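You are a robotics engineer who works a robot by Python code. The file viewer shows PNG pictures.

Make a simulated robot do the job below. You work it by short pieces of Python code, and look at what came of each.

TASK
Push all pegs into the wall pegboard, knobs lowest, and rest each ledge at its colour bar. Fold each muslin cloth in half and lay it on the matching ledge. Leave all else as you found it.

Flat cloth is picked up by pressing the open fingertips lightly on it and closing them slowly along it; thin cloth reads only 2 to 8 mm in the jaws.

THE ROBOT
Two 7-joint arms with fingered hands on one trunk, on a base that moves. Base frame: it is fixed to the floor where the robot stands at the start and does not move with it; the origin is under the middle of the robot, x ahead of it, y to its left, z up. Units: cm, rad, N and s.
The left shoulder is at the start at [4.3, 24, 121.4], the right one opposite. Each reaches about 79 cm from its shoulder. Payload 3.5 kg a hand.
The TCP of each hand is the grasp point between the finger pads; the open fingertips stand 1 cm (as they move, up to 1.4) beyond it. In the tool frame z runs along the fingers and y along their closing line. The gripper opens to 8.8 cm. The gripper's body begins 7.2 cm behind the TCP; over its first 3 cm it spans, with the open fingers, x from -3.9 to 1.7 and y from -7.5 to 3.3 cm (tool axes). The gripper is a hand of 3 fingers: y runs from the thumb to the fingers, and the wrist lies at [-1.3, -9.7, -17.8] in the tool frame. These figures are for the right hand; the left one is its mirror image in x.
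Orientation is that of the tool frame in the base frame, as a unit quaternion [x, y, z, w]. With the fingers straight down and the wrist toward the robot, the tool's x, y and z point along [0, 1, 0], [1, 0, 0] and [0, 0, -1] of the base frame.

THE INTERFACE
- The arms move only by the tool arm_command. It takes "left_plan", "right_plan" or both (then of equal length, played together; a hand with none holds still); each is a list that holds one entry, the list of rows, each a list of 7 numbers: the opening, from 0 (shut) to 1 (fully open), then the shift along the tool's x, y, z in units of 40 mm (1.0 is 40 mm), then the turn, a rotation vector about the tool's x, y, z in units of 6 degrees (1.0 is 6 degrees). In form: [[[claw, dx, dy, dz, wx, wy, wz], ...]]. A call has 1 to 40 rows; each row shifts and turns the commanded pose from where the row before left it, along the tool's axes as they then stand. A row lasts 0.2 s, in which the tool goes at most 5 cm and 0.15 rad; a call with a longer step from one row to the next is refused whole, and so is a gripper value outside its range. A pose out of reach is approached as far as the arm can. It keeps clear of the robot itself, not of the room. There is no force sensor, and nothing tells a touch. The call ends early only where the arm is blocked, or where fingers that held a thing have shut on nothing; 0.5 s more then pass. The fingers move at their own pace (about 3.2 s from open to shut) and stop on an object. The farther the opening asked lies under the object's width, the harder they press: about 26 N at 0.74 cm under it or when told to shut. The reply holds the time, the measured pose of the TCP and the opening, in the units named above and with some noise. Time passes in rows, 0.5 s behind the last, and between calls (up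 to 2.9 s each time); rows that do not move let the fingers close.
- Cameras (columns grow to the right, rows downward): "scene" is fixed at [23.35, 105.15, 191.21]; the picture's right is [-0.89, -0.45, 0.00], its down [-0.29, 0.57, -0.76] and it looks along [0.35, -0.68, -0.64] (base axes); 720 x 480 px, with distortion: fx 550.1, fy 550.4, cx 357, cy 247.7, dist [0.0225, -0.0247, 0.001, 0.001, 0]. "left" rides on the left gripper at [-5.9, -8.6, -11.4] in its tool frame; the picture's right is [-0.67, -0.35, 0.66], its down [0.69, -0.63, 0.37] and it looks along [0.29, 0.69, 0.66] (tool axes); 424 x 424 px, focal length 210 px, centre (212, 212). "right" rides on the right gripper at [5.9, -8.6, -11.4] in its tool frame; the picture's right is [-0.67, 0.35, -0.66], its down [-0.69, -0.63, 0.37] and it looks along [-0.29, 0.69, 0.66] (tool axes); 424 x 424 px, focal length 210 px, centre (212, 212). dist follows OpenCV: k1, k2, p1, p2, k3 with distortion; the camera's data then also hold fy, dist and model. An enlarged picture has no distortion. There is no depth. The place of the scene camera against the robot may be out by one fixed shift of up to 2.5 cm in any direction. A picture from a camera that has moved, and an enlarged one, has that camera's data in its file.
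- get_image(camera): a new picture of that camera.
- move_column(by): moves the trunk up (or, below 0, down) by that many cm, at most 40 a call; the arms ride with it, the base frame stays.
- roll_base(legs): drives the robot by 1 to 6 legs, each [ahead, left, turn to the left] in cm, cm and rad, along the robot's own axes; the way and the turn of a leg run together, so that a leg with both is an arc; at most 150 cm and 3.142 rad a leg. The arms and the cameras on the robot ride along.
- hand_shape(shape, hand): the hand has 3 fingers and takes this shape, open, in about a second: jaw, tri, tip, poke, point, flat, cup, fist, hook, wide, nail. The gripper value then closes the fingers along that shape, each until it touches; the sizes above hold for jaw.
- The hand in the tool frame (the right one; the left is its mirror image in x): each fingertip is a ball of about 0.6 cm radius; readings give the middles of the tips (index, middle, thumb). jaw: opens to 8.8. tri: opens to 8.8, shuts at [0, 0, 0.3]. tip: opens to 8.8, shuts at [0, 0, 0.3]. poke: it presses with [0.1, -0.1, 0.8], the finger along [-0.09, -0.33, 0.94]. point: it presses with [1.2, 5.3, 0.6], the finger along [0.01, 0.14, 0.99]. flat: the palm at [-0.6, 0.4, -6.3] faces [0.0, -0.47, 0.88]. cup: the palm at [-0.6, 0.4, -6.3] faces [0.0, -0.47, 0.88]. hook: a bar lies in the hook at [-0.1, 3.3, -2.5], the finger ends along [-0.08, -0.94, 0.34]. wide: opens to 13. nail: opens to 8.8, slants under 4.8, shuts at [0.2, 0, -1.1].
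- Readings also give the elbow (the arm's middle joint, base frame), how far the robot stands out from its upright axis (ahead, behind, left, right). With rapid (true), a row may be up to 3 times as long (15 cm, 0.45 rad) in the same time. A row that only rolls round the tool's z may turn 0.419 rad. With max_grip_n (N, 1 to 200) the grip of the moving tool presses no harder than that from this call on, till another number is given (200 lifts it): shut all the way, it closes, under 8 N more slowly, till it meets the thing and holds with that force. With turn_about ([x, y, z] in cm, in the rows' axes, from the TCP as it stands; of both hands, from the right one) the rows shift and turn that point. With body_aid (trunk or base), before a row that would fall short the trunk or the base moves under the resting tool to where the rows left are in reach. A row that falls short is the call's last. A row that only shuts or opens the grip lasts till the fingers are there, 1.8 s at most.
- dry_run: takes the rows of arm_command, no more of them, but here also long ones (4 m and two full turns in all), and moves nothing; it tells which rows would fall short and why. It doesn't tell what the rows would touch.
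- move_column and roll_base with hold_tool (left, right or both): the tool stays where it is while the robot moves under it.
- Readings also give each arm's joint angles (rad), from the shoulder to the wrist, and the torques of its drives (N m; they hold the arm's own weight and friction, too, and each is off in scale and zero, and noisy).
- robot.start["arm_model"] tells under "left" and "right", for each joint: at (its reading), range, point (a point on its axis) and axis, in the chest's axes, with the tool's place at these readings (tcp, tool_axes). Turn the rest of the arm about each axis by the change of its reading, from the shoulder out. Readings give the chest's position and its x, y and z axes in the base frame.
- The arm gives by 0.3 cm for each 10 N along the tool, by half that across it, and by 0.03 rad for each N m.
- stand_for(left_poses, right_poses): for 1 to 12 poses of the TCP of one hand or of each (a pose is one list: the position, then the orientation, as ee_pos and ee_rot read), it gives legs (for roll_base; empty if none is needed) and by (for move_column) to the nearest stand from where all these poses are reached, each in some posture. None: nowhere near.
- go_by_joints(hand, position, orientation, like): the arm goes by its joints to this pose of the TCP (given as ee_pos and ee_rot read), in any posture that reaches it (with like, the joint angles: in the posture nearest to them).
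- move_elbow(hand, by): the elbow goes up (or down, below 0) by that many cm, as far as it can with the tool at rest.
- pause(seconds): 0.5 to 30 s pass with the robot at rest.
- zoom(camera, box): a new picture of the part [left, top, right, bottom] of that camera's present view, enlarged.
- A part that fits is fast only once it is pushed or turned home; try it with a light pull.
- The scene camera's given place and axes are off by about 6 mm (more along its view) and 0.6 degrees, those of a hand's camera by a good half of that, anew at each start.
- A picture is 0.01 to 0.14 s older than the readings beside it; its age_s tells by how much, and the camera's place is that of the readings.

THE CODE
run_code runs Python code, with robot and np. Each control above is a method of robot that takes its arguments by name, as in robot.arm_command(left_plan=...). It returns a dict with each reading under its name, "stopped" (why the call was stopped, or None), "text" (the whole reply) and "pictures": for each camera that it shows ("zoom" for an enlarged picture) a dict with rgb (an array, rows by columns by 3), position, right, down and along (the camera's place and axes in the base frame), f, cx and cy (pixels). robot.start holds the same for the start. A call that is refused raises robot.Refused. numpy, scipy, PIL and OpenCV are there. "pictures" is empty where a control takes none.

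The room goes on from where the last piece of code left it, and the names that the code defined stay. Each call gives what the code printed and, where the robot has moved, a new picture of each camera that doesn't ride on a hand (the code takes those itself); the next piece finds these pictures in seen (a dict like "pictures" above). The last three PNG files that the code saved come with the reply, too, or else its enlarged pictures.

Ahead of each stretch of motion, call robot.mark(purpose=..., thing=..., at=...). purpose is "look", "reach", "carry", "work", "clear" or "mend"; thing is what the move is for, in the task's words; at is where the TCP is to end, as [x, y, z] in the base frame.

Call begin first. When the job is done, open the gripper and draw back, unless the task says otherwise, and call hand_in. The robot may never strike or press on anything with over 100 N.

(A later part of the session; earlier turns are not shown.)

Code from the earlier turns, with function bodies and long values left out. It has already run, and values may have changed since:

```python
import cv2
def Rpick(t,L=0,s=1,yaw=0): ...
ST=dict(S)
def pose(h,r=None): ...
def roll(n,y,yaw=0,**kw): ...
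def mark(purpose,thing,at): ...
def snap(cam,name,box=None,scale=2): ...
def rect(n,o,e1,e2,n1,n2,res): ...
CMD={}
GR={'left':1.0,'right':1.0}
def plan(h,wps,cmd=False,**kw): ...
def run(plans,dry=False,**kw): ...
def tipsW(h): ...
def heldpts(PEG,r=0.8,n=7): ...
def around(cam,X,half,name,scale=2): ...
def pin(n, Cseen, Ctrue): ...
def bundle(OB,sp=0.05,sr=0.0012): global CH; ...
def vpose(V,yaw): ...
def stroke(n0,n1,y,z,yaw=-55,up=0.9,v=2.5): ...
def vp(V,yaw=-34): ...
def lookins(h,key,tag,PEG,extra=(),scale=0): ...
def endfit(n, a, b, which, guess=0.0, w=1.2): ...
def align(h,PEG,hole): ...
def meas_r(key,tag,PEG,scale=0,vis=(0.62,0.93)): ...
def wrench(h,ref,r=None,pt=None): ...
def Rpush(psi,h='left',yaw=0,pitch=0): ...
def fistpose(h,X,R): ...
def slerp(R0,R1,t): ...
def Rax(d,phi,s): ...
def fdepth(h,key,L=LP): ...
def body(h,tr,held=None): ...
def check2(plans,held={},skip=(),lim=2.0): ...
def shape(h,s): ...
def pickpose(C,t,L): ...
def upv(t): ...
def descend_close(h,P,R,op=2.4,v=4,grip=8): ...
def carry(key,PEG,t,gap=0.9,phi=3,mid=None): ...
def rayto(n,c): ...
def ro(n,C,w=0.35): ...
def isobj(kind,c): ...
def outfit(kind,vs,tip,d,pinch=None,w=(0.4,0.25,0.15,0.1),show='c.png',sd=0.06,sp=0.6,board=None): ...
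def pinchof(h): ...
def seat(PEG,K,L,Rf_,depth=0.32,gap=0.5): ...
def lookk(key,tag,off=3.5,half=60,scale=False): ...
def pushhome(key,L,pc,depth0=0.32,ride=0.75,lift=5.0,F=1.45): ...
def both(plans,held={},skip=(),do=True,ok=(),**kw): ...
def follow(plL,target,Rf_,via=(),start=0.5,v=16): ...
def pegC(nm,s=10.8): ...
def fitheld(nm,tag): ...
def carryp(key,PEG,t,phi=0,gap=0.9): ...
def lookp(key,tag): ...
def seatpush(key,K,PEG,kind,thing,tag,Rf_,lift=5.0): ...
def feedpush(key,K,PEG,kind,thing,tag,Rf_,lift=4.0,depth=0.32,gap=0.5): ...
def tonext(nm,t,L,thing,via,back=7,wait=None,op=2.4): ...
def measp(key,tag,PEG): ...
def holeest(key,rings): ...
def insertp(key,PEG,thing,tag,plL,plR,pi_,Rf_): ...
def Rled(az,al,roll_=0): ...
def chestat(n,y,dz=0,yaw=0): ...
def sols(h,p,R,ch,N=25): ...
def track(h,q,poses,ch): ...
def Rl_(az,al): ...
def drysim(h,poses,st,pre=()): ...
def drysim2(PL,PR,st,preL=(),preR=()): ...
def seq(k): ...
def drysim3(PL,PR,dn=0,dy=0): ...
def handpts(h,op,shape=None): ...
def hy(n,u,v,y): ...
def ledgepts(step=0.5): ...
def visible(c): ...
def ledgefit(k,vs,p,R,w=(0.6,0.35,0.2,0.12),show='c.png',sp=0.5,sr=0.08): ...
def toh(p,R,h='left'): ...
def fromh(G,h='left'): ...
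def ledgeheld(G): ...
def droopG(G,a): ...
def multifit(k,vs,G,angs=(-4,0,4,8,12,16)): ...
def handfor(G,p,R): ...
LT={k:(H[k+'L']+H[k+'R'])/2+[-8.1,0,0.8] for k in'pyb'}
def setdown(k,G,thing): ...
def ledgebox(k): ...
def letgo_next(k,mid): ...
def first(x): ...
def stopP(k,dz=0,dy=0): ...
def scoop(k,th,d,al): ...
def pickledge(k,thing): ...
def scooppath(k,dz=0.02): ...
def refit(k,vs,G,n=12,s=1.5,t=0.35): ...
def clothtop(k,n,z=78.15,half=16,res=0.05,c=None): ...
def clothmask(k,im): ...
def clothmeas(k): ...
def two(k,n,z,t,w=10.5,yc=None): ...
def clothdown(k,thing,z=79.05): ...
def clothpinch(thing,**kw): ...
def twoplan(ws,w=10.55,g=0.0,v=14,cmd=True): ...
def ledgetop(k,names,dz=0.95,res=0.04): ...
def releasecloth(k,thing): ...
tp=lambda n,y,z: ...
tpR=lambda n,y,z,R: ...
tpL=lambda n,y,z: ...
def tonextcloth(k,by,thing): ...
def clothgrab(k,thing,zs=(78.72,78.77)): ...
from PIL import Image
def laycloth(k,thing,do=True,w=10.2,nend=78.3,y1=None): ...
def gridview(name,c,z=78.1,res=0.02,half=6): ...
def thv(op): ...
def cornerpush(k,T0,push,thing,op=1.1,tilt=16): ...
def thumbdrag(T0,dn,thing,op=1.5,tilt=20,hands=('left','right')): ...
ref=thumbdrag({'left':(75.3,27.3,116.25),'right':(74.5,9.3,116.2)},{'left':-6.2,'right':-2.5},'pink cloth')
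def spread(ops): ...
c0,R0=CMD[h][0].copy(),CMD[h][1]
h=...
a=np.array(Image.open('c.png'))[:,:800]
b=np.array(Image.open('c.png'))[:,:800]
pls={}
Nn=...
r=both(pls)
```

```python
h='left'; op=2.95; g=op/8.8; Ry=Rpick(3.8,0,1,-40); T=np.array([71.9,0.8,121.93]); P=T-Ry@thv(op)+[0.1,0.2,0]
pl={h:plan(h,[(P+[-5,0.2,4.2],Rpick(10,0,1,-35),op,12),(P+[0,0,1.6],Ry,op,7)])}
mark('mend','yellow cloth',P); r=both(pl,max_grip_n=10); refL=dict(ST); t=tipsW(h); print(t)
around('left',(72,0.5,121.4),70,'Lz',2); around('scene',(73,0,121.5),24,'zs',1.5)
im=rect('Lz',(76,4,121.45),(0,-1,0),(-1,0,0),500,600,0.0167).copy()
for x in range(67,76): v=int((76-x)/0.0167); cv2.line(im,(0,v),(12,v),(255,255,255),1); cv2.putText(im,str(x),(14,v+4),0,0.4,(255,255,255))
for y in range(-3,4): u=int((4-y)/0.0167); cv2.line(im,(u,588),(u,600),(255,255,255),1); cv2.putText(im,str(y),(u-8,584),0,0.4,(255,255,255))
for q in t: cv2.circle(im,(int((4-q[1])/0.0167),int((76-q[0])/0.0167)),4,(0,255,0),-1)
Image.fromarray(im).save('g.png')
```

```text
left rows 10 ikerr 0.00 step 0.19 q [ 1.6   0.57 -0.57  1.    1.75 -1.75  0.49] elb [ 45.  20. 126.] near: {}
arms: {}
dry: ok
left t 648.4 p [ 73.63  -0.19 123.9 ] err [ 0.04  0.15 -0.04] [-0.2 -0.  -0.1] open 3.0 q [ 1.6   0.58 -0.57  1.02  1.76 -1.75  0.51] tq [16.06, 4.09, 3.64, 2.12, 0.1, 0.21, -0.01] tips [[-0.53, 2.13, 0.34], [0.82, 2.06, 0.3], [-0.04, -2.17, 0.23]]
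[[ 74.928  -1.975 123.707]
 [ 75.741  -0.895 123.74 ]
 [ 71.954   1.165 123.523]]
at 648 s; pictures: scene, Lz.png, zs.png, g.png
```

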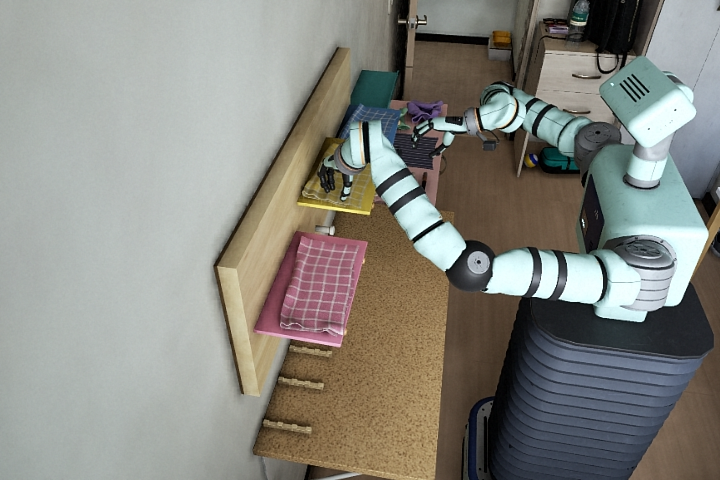

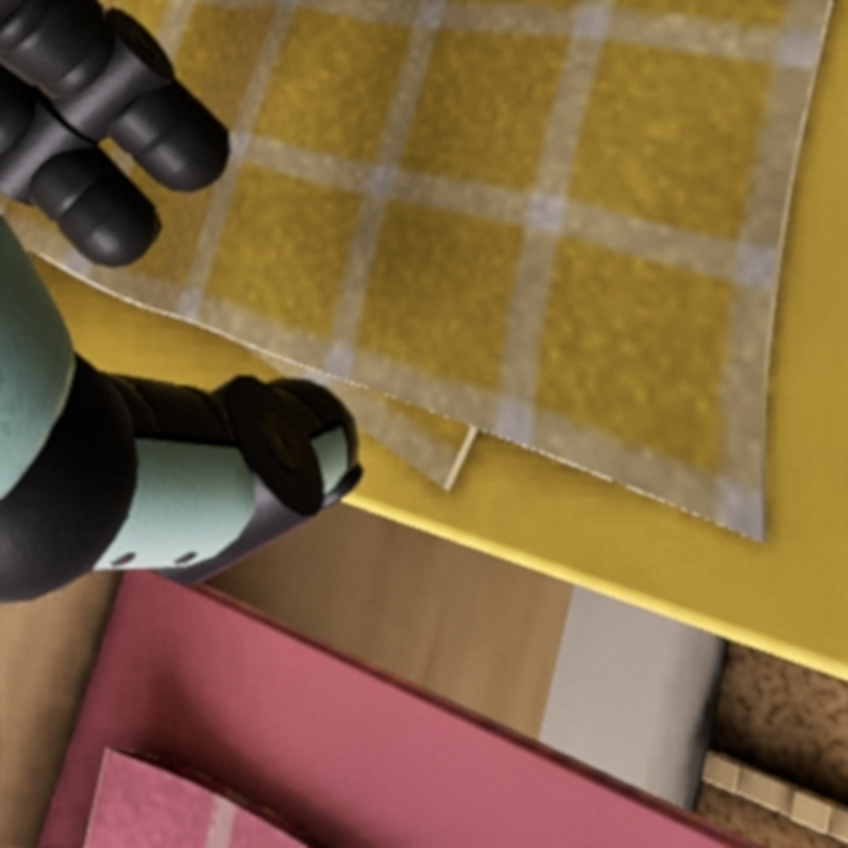

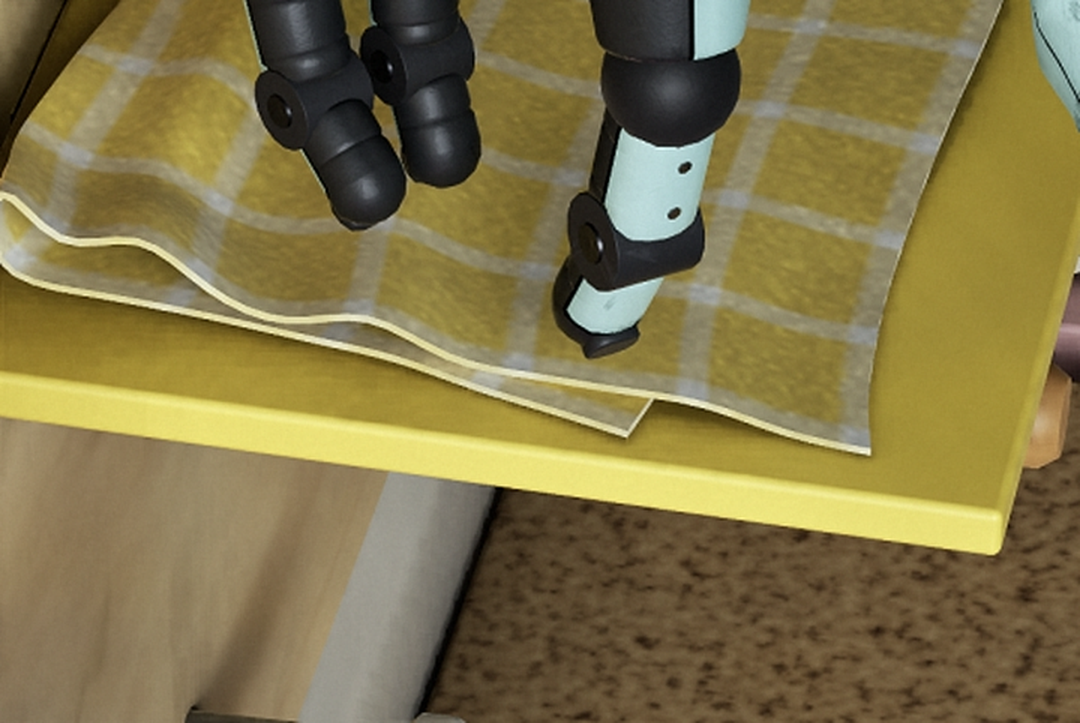

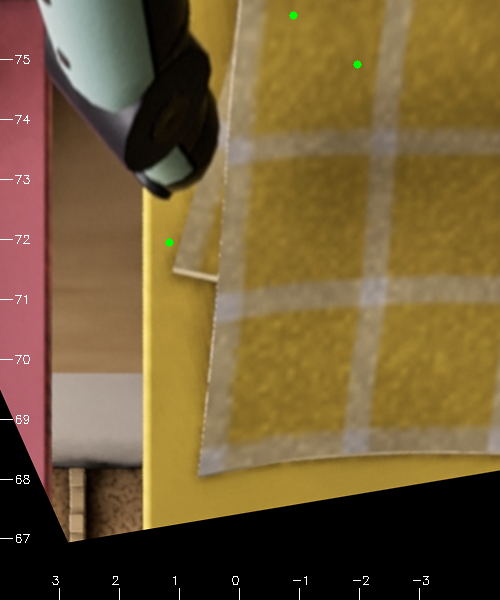

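```python
h='left'; c0=CMD[h][0].copy()+[-0.08,-0.39,0]
run({h:(*CMD[h],[(c0+[0,0,dz],Ry,g) for dz in(-0.6,-1.2,-1.55,-1.8)])}); F=wrench(h,refL)[0]; print('F',F,tipsW(h))
for i in range(2):
    if F[2]<-2.5: break
    run({h:(*CMD[h],[(CMD[h][0]+[0,0,-0.11],Ry,g)])}); F=wrench(h,refL)[0]; print('F',F,tipsW(h))
around('scene',(73,0,121.5),28,'zs0',1.3)
def fv(o): return np.array([0,o/2+0.62,0.3])
Fc=CMD[h][0]+Ry@fv(op)
def spreadY(ops):
    tr=[]
    for o in ops:
        d=o+1.24; yaw=-np.degrees(np.arcsin(2.69/d)); R_=Rpick(3.3,0,1,yaw); tr.append((Fc-R_@fv(o),R_,o/8.8))
    run({'left':(*CMD['left'],tr)},max_grip_n=15); print('F',wrench('left',refL)[0],tipsW('left'))
if -7<F[2]<-1.5: spreadY([3.3,3.3,3.65,3.65,4.0,4.0,4.35,4.35])
around('left',(72,0.5,121.4),110,'Lz',1.6); around('scene',(73,0,121.5),28,'zs',1.3)
```

```text
left t 649.6 p [ 73.45  -0.57 122.25] err [-0.05  0.15  0.11] [-0.  -0.1 -0. ] open 3.03 q [ 1.56  0.58 -0.58  1.07  1.74 -1.73  0.52] tq [14.66, 3.41, 3.45, 1.45, 0.09, -0.01, -0.03] tips [[-0.53, 2.13, 0.34], [0.82, 2.06, 0.3], [-0.04, -2.17, 0.23]]
F [-0.1  0.  -2.2] [[ 74.758  -2.361 122.054]
 [ 75.571  -1.281 122.091]
 [ 71.784   0.779 121.874]]
left t 650.3 p [ 73.44  -0.59 122.28] err [-0.07  0.13  0.25] [-0.  -0.1 -0. ] open 2.81 q [ 1.56  0.58 -0.58  1.06  1.74 -1.73  0.52] tq [12.41, 2.77, 2.64, 1.35, -0.02, -0.15, -0.1] tips [[-0.53, 2.13, 0.34], [0.82, 2.06, 0.3], [-0.02, -2.06, 0.28]]
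F [ 1.2 -0.6 -5.4] [[ 74.743  -2.378 122.084]
 [ 75.556  -1.298 122.121]
 [ 71.868   0.705 121.861]]
left t 652.3 p [ 72.65  -0.59 122.14] err [-0.01  0.14  0.13] [-0.2 -0.4 -0.3] open 4.48 q [ 1.55  0.62 -0.65  1.2   1.66 -1.75  0.81] tq [14.13, 3.98, 3.68, 1.16, 0.05, -0.1, -0.01] tips [[-0.51, 2.63, 0.26], [0.9, 2.81, 0.31], [-0.05, -2.96, 0.31]]
F [-0.   0.8 -2.1] [[ 74.716  -2.32  122.052]
 [ 75.561  -1.176 122.015]
 [ 70.067   0.79  121.637]]
at 653 s; pictures: scene, zs0.png, Lz.png, zs.png
```

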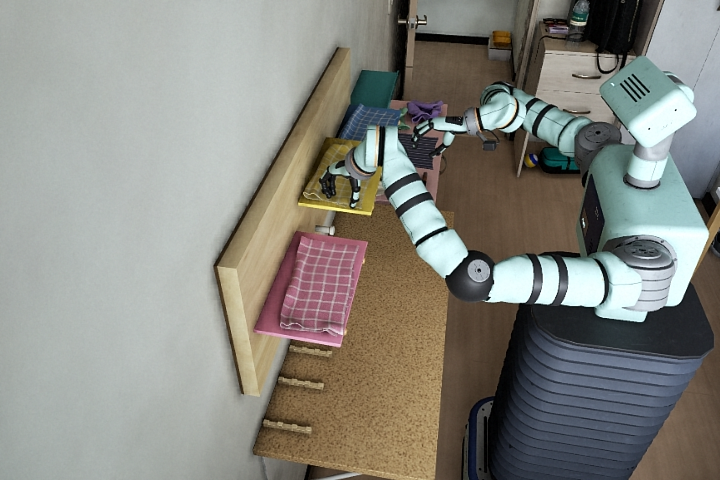

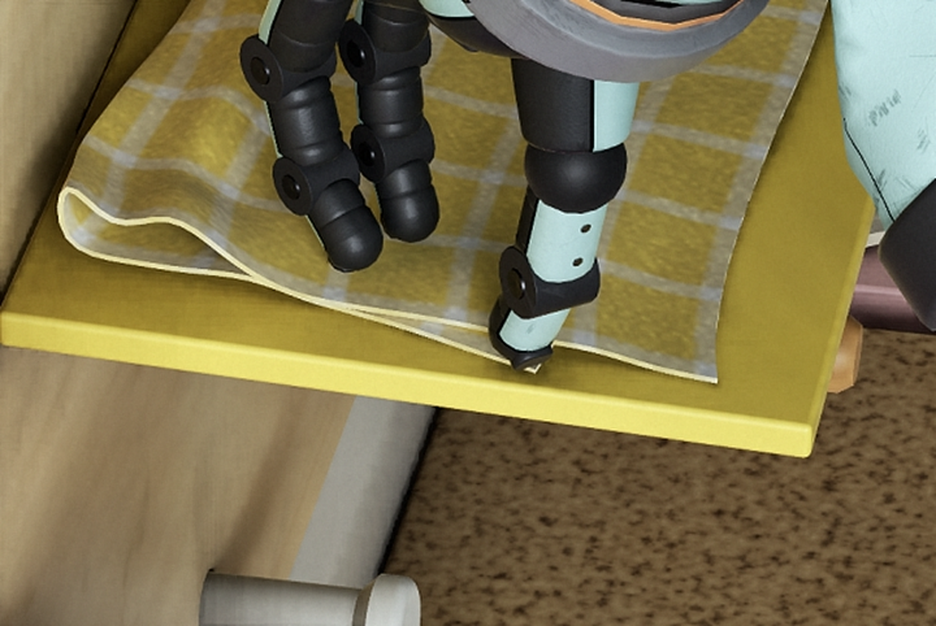

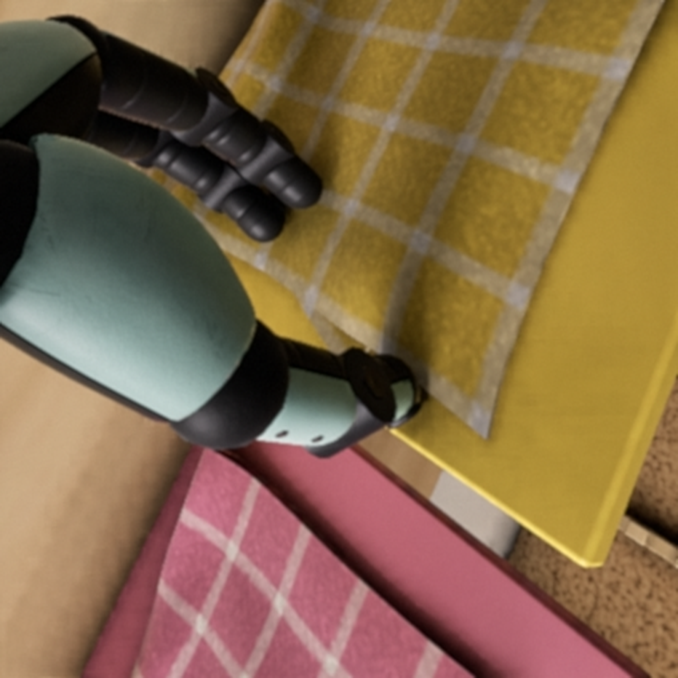

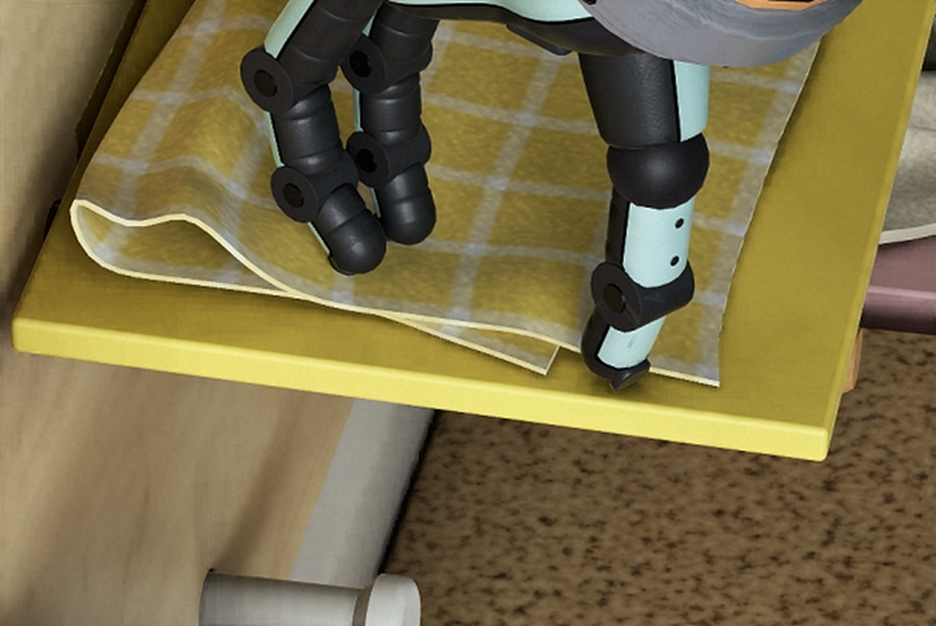

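```python
h='left'; op=2.95; g=op/8.8; Ry=Rpick(4.8,0,1,-38); c0,R0=CMD[h][0].copy(),CMD[h][1]
P=np.array([71.85,0.72,121.93])-Ry@thv(op)+[0.05,-0.13,0]; mark('mend','yellow cloth',P)
tr=[(c0+[0,0,0.6],R0,4.35/8.8),(c0+(P-c0)*0.3+[0,0,1.1],slerp(R0,Ry,0.3),3.8/8.8),(c0+(P-c0)*0.65+[0,0,1.1],slerp(R0,Ry,0.65),3.3/8.8),(P+[0,0,0.9],Ry,g),(P+[0,0,0.7],Ry,g)]
run({h:(*CMD[h],tr)},max_grip_n=15); refL=dict(ST); t=tipsW(h); print(t)
def corner_view():
    around('left',(72,0.5,121.4),70,'Lz',0); im=rect('Lz',(76,4,121.45),(0,-1,0),(-1,0,0),500,600,0.0167).copy()
    for x in range(67,76): v=int((76-x)/0.0167); cv2.line(im,(0,v),(12,v),(255,255,255),1); cv2.putText(im,str(x),(14,v+4),0,0.4,(255,255,255))
    for y in range(-3,4): u=int((4-y)/0.0167); cv2.line(im,(u,588),(u,600),(255,255,255),1); cv2.putText(im,str(y),(u-8,584),0,0.4,(255,255,255))
    for q in tipsW('left'): cv2.circle(im,(int((4-q[1])/0.0167),int((76-q[0])/0.0167)),4,(0,255,0),-1)
    Image.fromarray(im).save('g.png')
around('scene',(73,0,121.5),28,'zs',1.3); corner_view()
```

```text
left t 654.0 p [ 73.49  -0.59 123.03] err [-0.04  0.09 -0.04] [-0.2  0.2 -0.3] open 2.77 q [ 1.57  0.59 -0.58  1.09  1.73 -1.72  0.56] tq [15.37, 3.76, 4.62, 1.71, 0.06, 0.26, -0.05] tips [[-0.48, 2.07, 0.27], [0.88, 2.16, 0.34], [-0.01, -2.11, 0.2]]
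[[ 74.83   -2.263 122.936]
 [ 75.747  -1.255 122.865]
 [ 71.844   0.687 122.656]]
at 654 s; pictures: scene, zs.png, g.png
```

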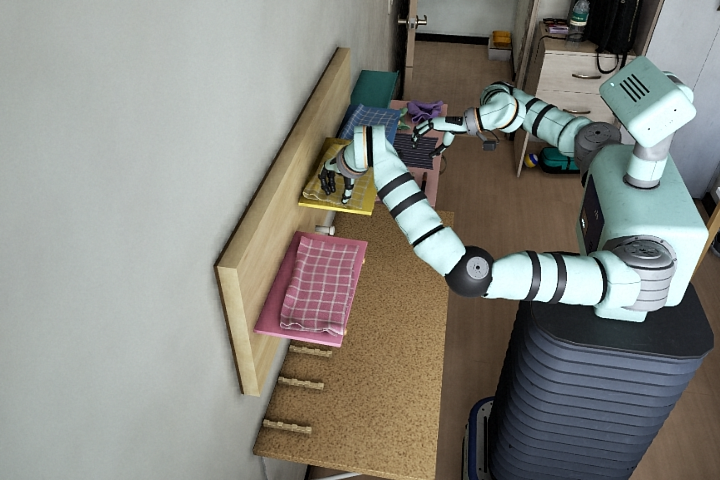

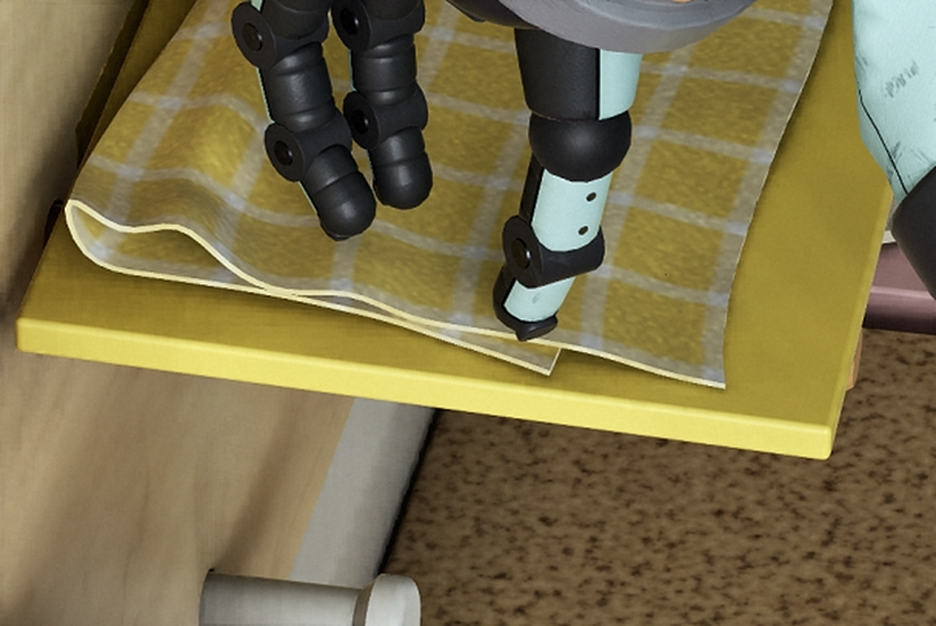

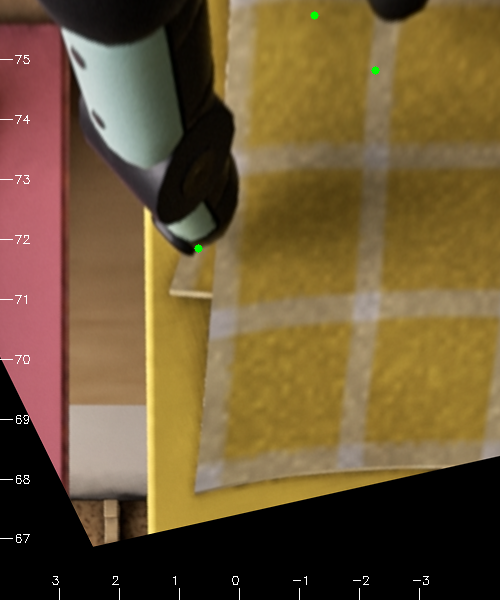

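```python
h='left'; c0=CMD[h][0].copy()+[-0.22,0.08,0]
run({h:(*CMD[h],[(c0+[0,0,dz],Ry,g) for dz in(-0.4,-0.75,-0.98)])}); F=wrench(h,refL)[0]; print('F',F,tipsW(h))
if F[2]>-2.5:
    run({h:(*CMD[h],[(CMD[h][0]+[0,0,-0.1],Ry,g)])}); F=wrench(h,refL)[0]; print('F',F,tipsW(h))
around('scene',(73,0,121.5),28,'zs0',1.3)
Tc=CMD[h][0]+Ry@thv(op)+[0.1,0,0]
def spreadY(ops,tilt=3.8):
    tr=[]
    for o in ops:
        d=o+1.24; yaw=-np.degrees(np.arcsin(2.58/d)); R_=Rpick(tilt,0,1,yaw); tr.append((Tc-R_@thv(o),R_,o/8.8))
    run({'left':(*CMD['left'],tr)},max_grip_n=15); print('F',wrench('left',refL)[0],tipsW('left'))
if -7<F[2]<-1.5: spreadY([3.3,3.3,3.65,3.65,4.0,4.0])
around('left',(72,0.5,121.4),110,'Lz',1.6); around('scene',(73,0,121.5),28,'zs',1.3)
```

```text
left t 654.8 p [ 73.22  -0.44 122.28] err [-0.08  0.16  0.19] [-0.2  0.2 -0.3] open 2.77 q [ 1.54  0.6  -0.58  1.12  1.72 -1.71  0.56] tq [13.92, 3.07, 3.09, 1.31, -0.01, -0.05, -0.09] tips [[-0.48, 2.07, 0.27], [0.88, 2.16, 0.34], [0.02, -2.11, 0.26]]
F [ 0.4 -0.1 -3.6] [[ 74.564  -2.109 122.186]
 [ 75.48   -1.1   122.115]
 [ 71.6     0.862 121.846]]
left t 656.5 p [ 73.98  -0.46 122.25] err [-0.06  0.15  0.16] [-0.2  0.1 -0.2] open 4.11 q [ 1.57  0.59 -0.64  1.11  1.65 -1.72  0.72] tq [13.11, 4.0, 3.39, 1.61, -0.04, -0.03, 0.01] tips [[-0.46, 2.54, 0.33], [1.01, 2.64, 0.33], [-0.02, -2.66, 0.11]]
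F [ 0.5  0.3 -3.2] [[ 75.972  -2.129 122.09 ]
 [ 76.787  -0.902 122.091]
 [ 71.671   0.832 121.965]]
at 656 s; pictures: scene, zs0.png, Lz.png, zs.png
```

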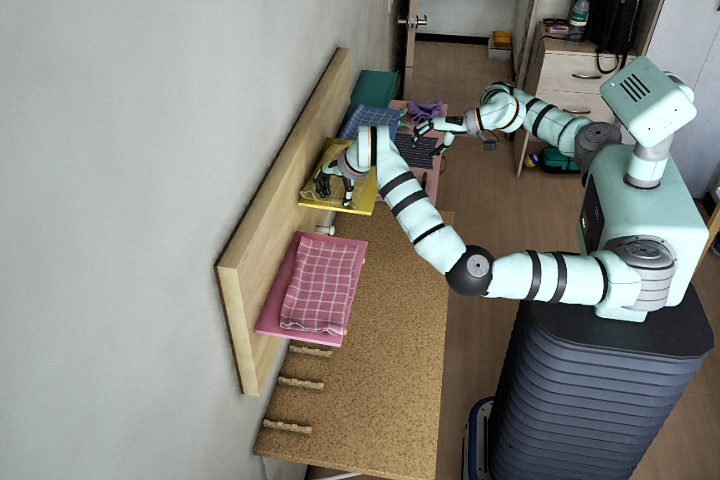

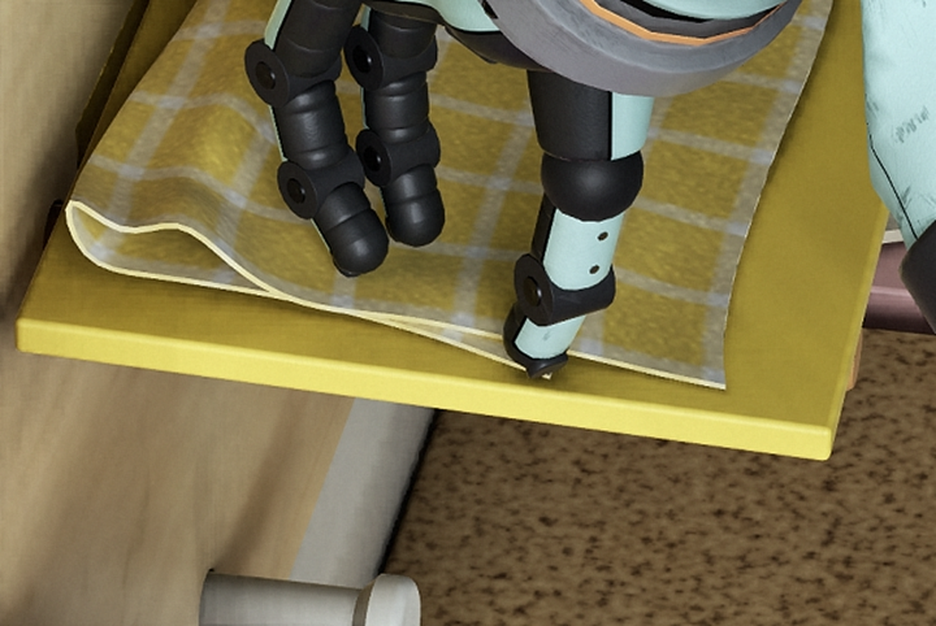

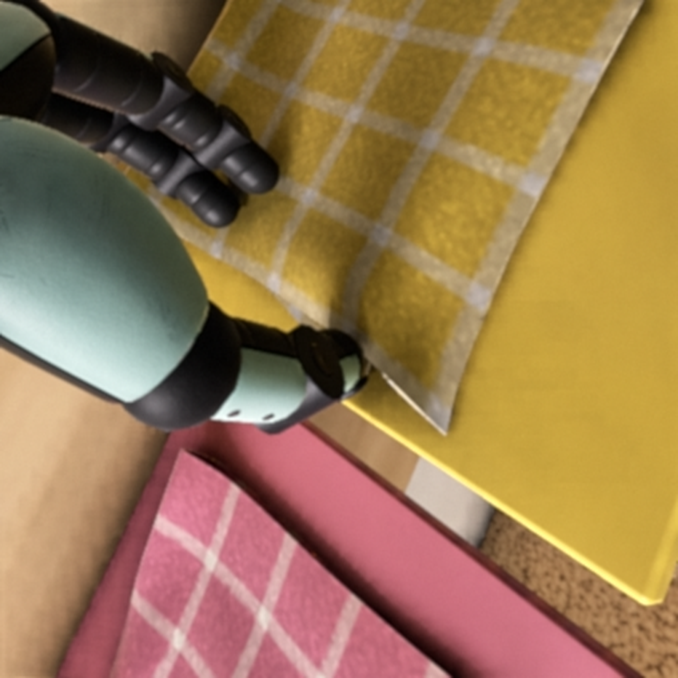

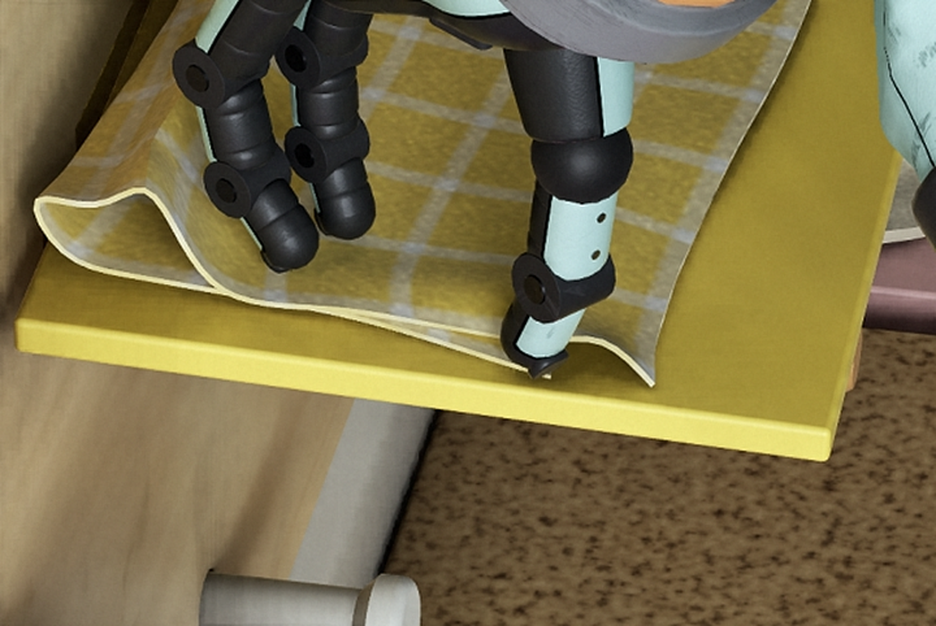

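```python
spreadY([4.55,4.55,4.9,4.9,5.2,5.2],tilt=4.3)
around('scene',(74,0,121.5),30,'zs0',1.3)
h='left'; c0,R0=CMD[h][0].copy(),CMD[h][1]; g=GR[h]; mark('clear','yellow cloth',c0+[-3,0.5,4])
run({h:(*CMD[h],[(c0+[0,0.15,0.4],R0,g),(c0+[-0.2,0.5,1.2],R0,g),(c0+[-1.2,0.6,2.6],R0,g),(c0+[-3,0.5,3.8],R0,g)])})
around('scene',LT['y']+[0,0,1],45,'zc',1.5); snap('left','Lc')
```

```text
left t 658.2 p [ 74.64  -0.48 122.29] err [-0.06  0.13  0.13] [-0.   0.1 -0.3] open 4.85 q [ 1.59  0.58 -0.66  1.1   1.59 -1.71  0.83] tq [14.27, 4.01, 3.83, 1.38, -0.09, 0.06, -0.03] tips [[-0.57, 2.76, 0.25], [0.99, 3.43, 0.33], [0.02, -2.98, 0.28]]
F [ 0.8  0.5 -1.8] [[ 76.946  -2.122 122.245]
 [ 78.195  -0.969 122.213]
 [ 71.955   0.739 121.791]]
left t 659.3 p [ 72.88   0.15 125.13] err [ 1.18  0.25 -0.83] [-0.1 -0.1 -0.3] open 5.0 q [ 1.62  0.63 -0.65  1.17  1.66 -1.8   0.9 ] tq [15.77, 3.54, 4.5, 1.09, -0.06, 0.09, -0.04] tips [[-0.52, 3.03, 0.43], [0.87, 3.05, 0.33], [0.01, -3.19, 0.33]]
STOPPED stopped in row 4 (left hand): the held thing left the tool; the commanded pose is now the measured one
at 659 s; pictures: scene, zs0.png, zc.png, Lc.png
```

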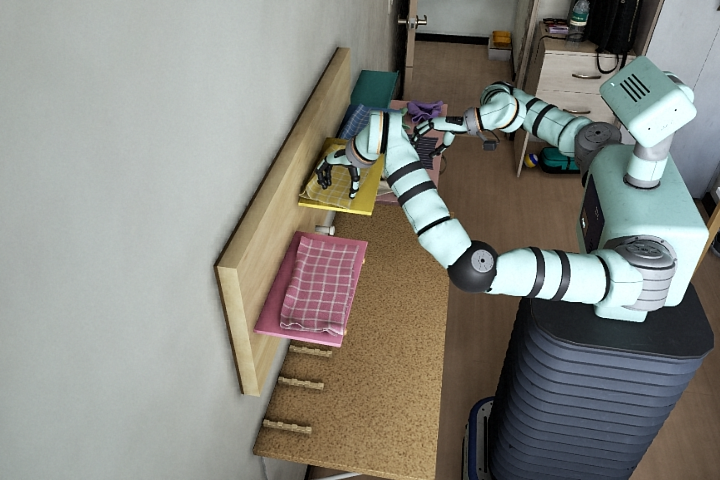

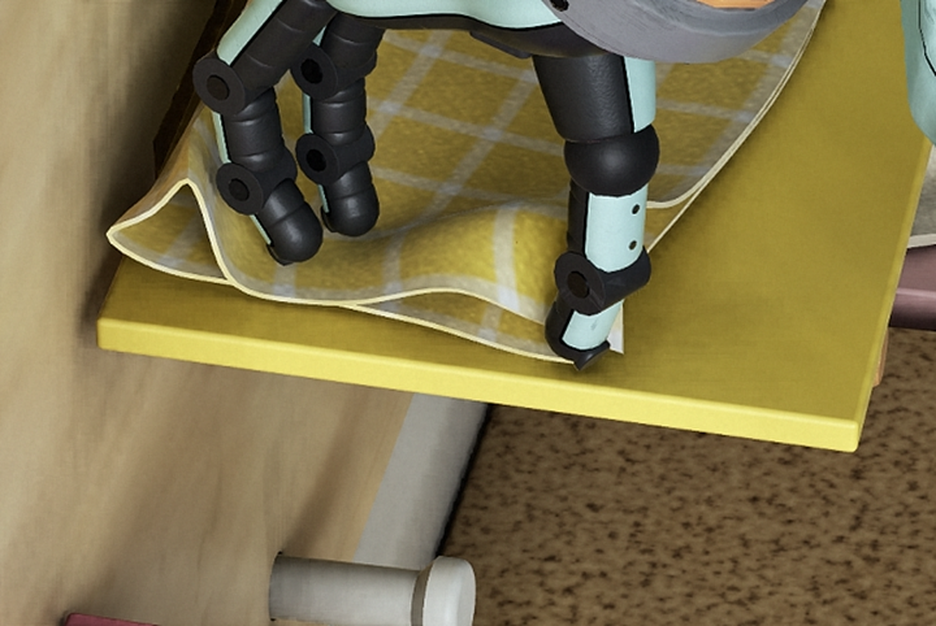

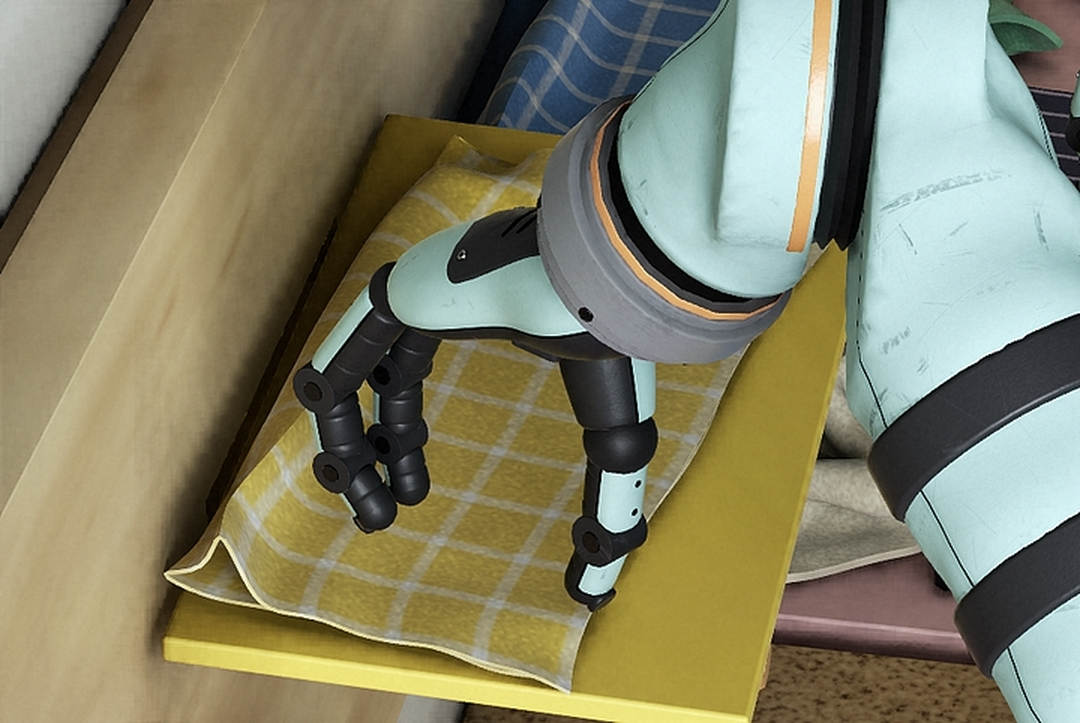

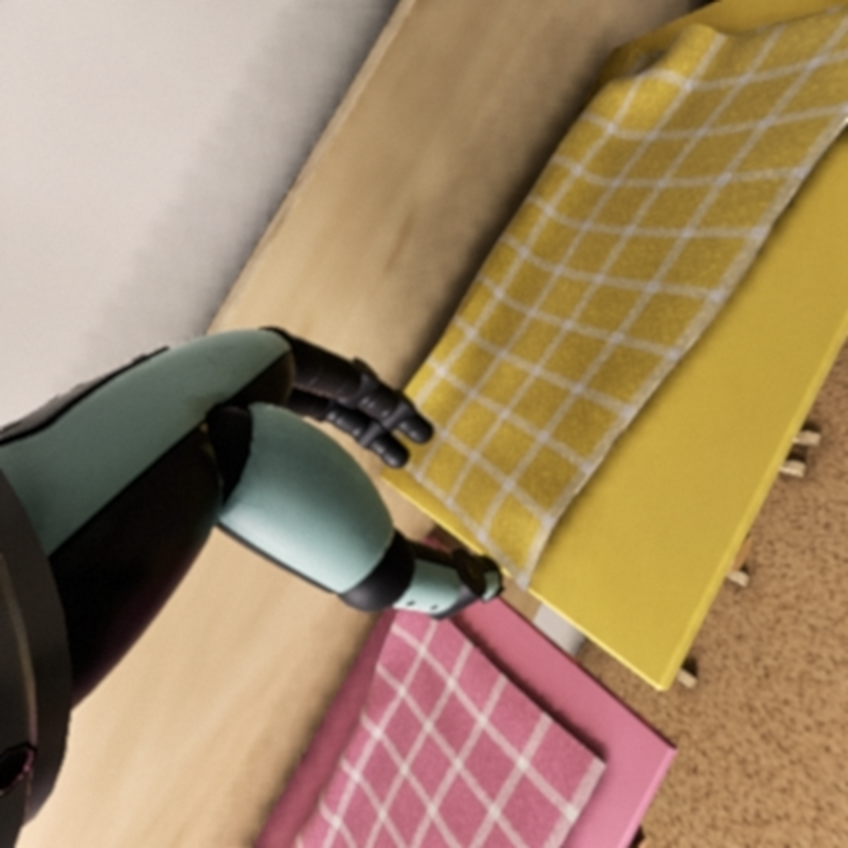

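```python
import inspect
print(pose('left'), pose('right'))
around('scene',LT['y']+[0,0,1],45,'zc',1.5); snap('left','Lc'); snap('right','Rc',None,0); ledgetop('y',['Lc','Rc','zc'],dz=0.55)
```

```text
(array([ 72.879,   0.145, 125.13 ]), array([[ 0.406,  0.911,  0.07 ],
       [ 0.914, -0.404, -0.032],
       [-0.001,  0.077, -0.997]])) (array([ 56.84 , -23.046, 123.   ]), array([[ 0.002,  0.866,  0.5  ],
       [ 1.   , -0.002, -0.   ],
       [ 0.001,  0.5  , -0.866]]))
at 659 s; pictures: zc.png, Lc.png, c.png
```

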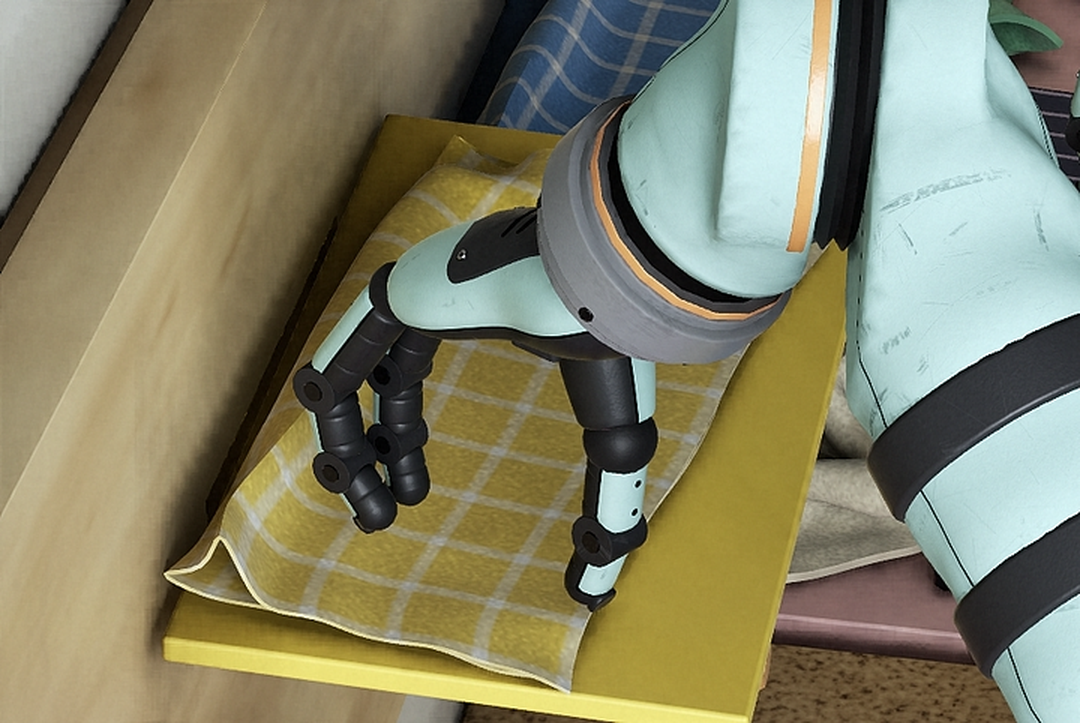

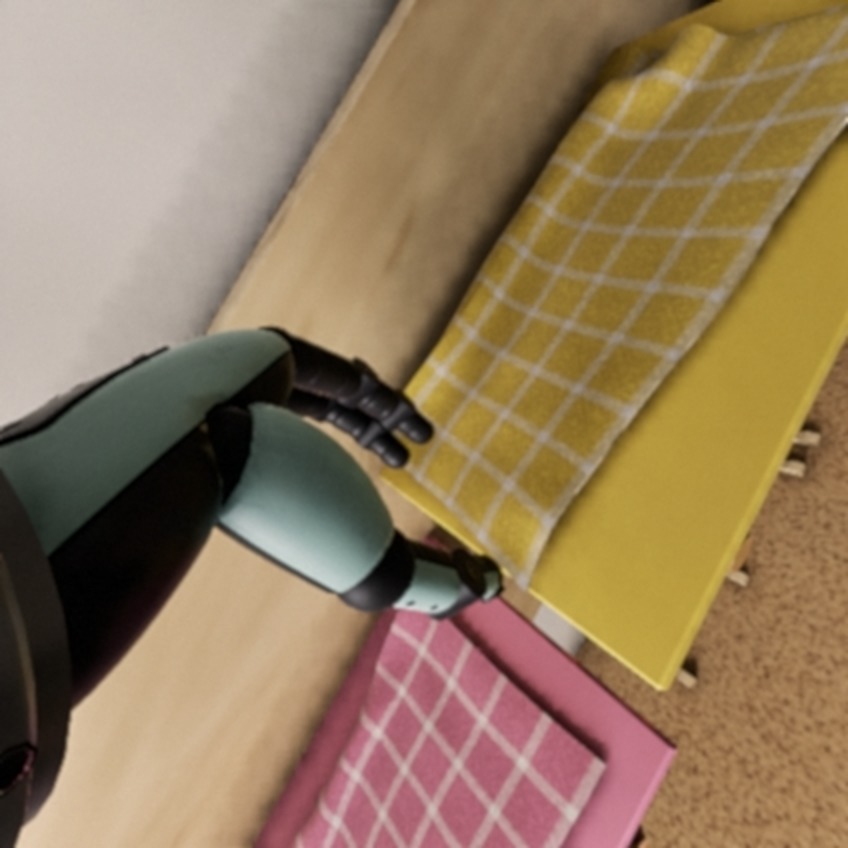

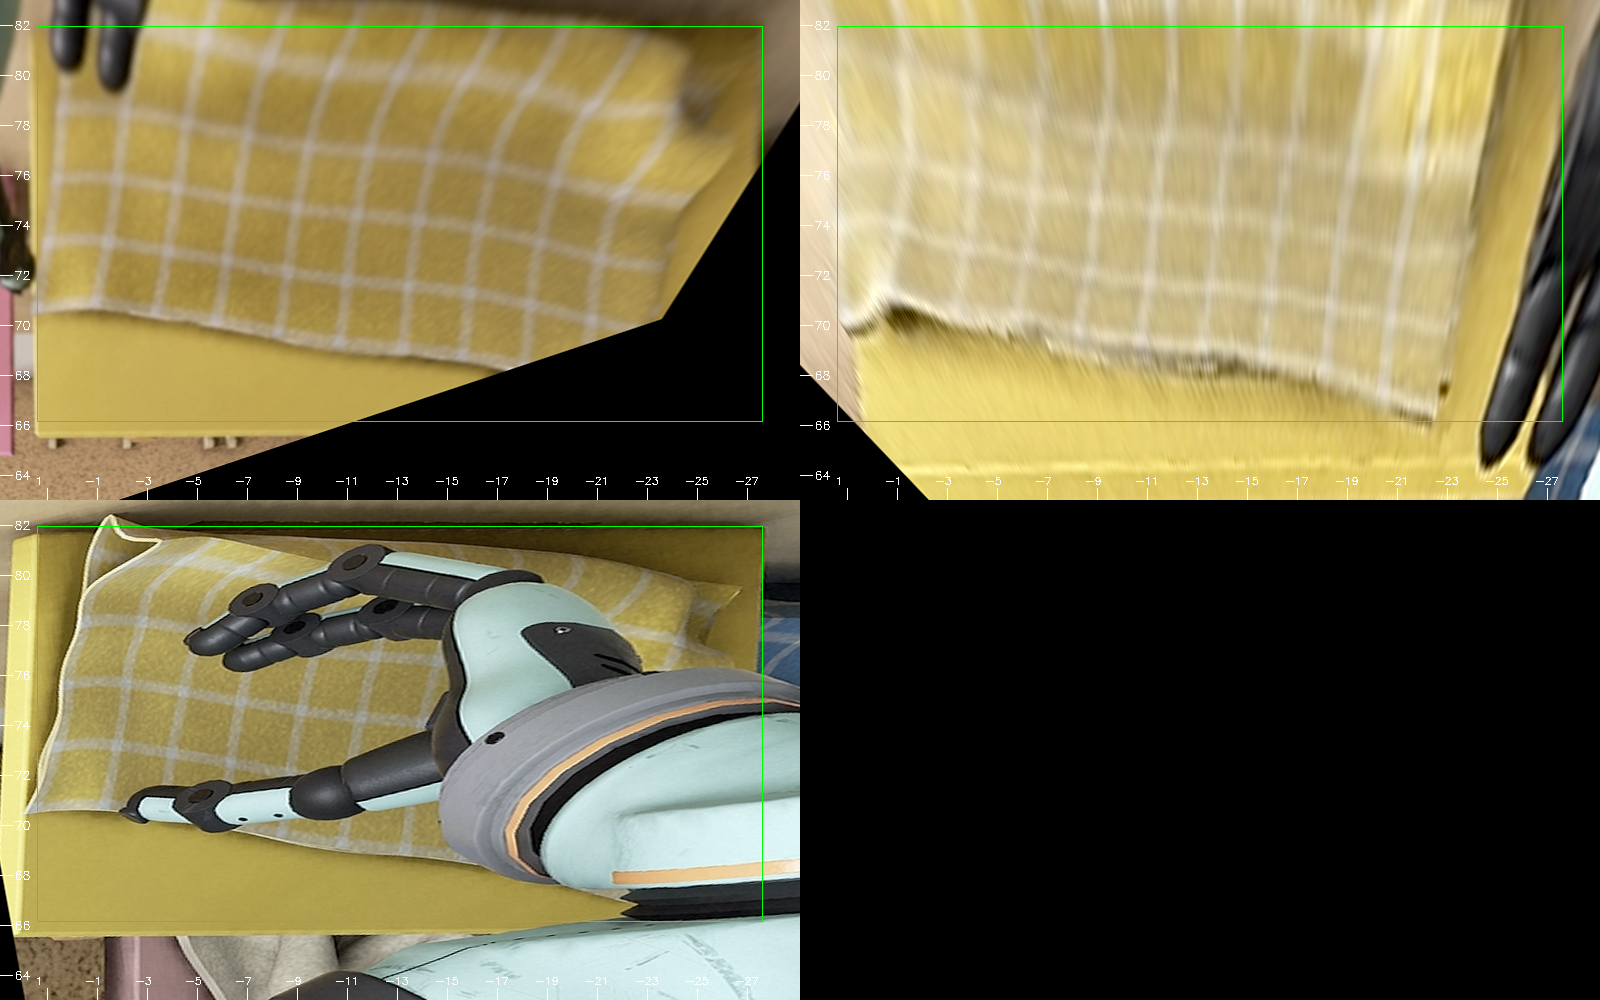

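```python
around('scene',np.array([80,-1,121.5]),16,'zd',1.5)
around('right',np.array([74,-12,121.5]),110,'Rd',2)
around('left',np.array([76,-22,121.5]),80,'Ld',2)
```

```text
at 659 s; pictures: zd.png, Rd.png, Ld.png
```

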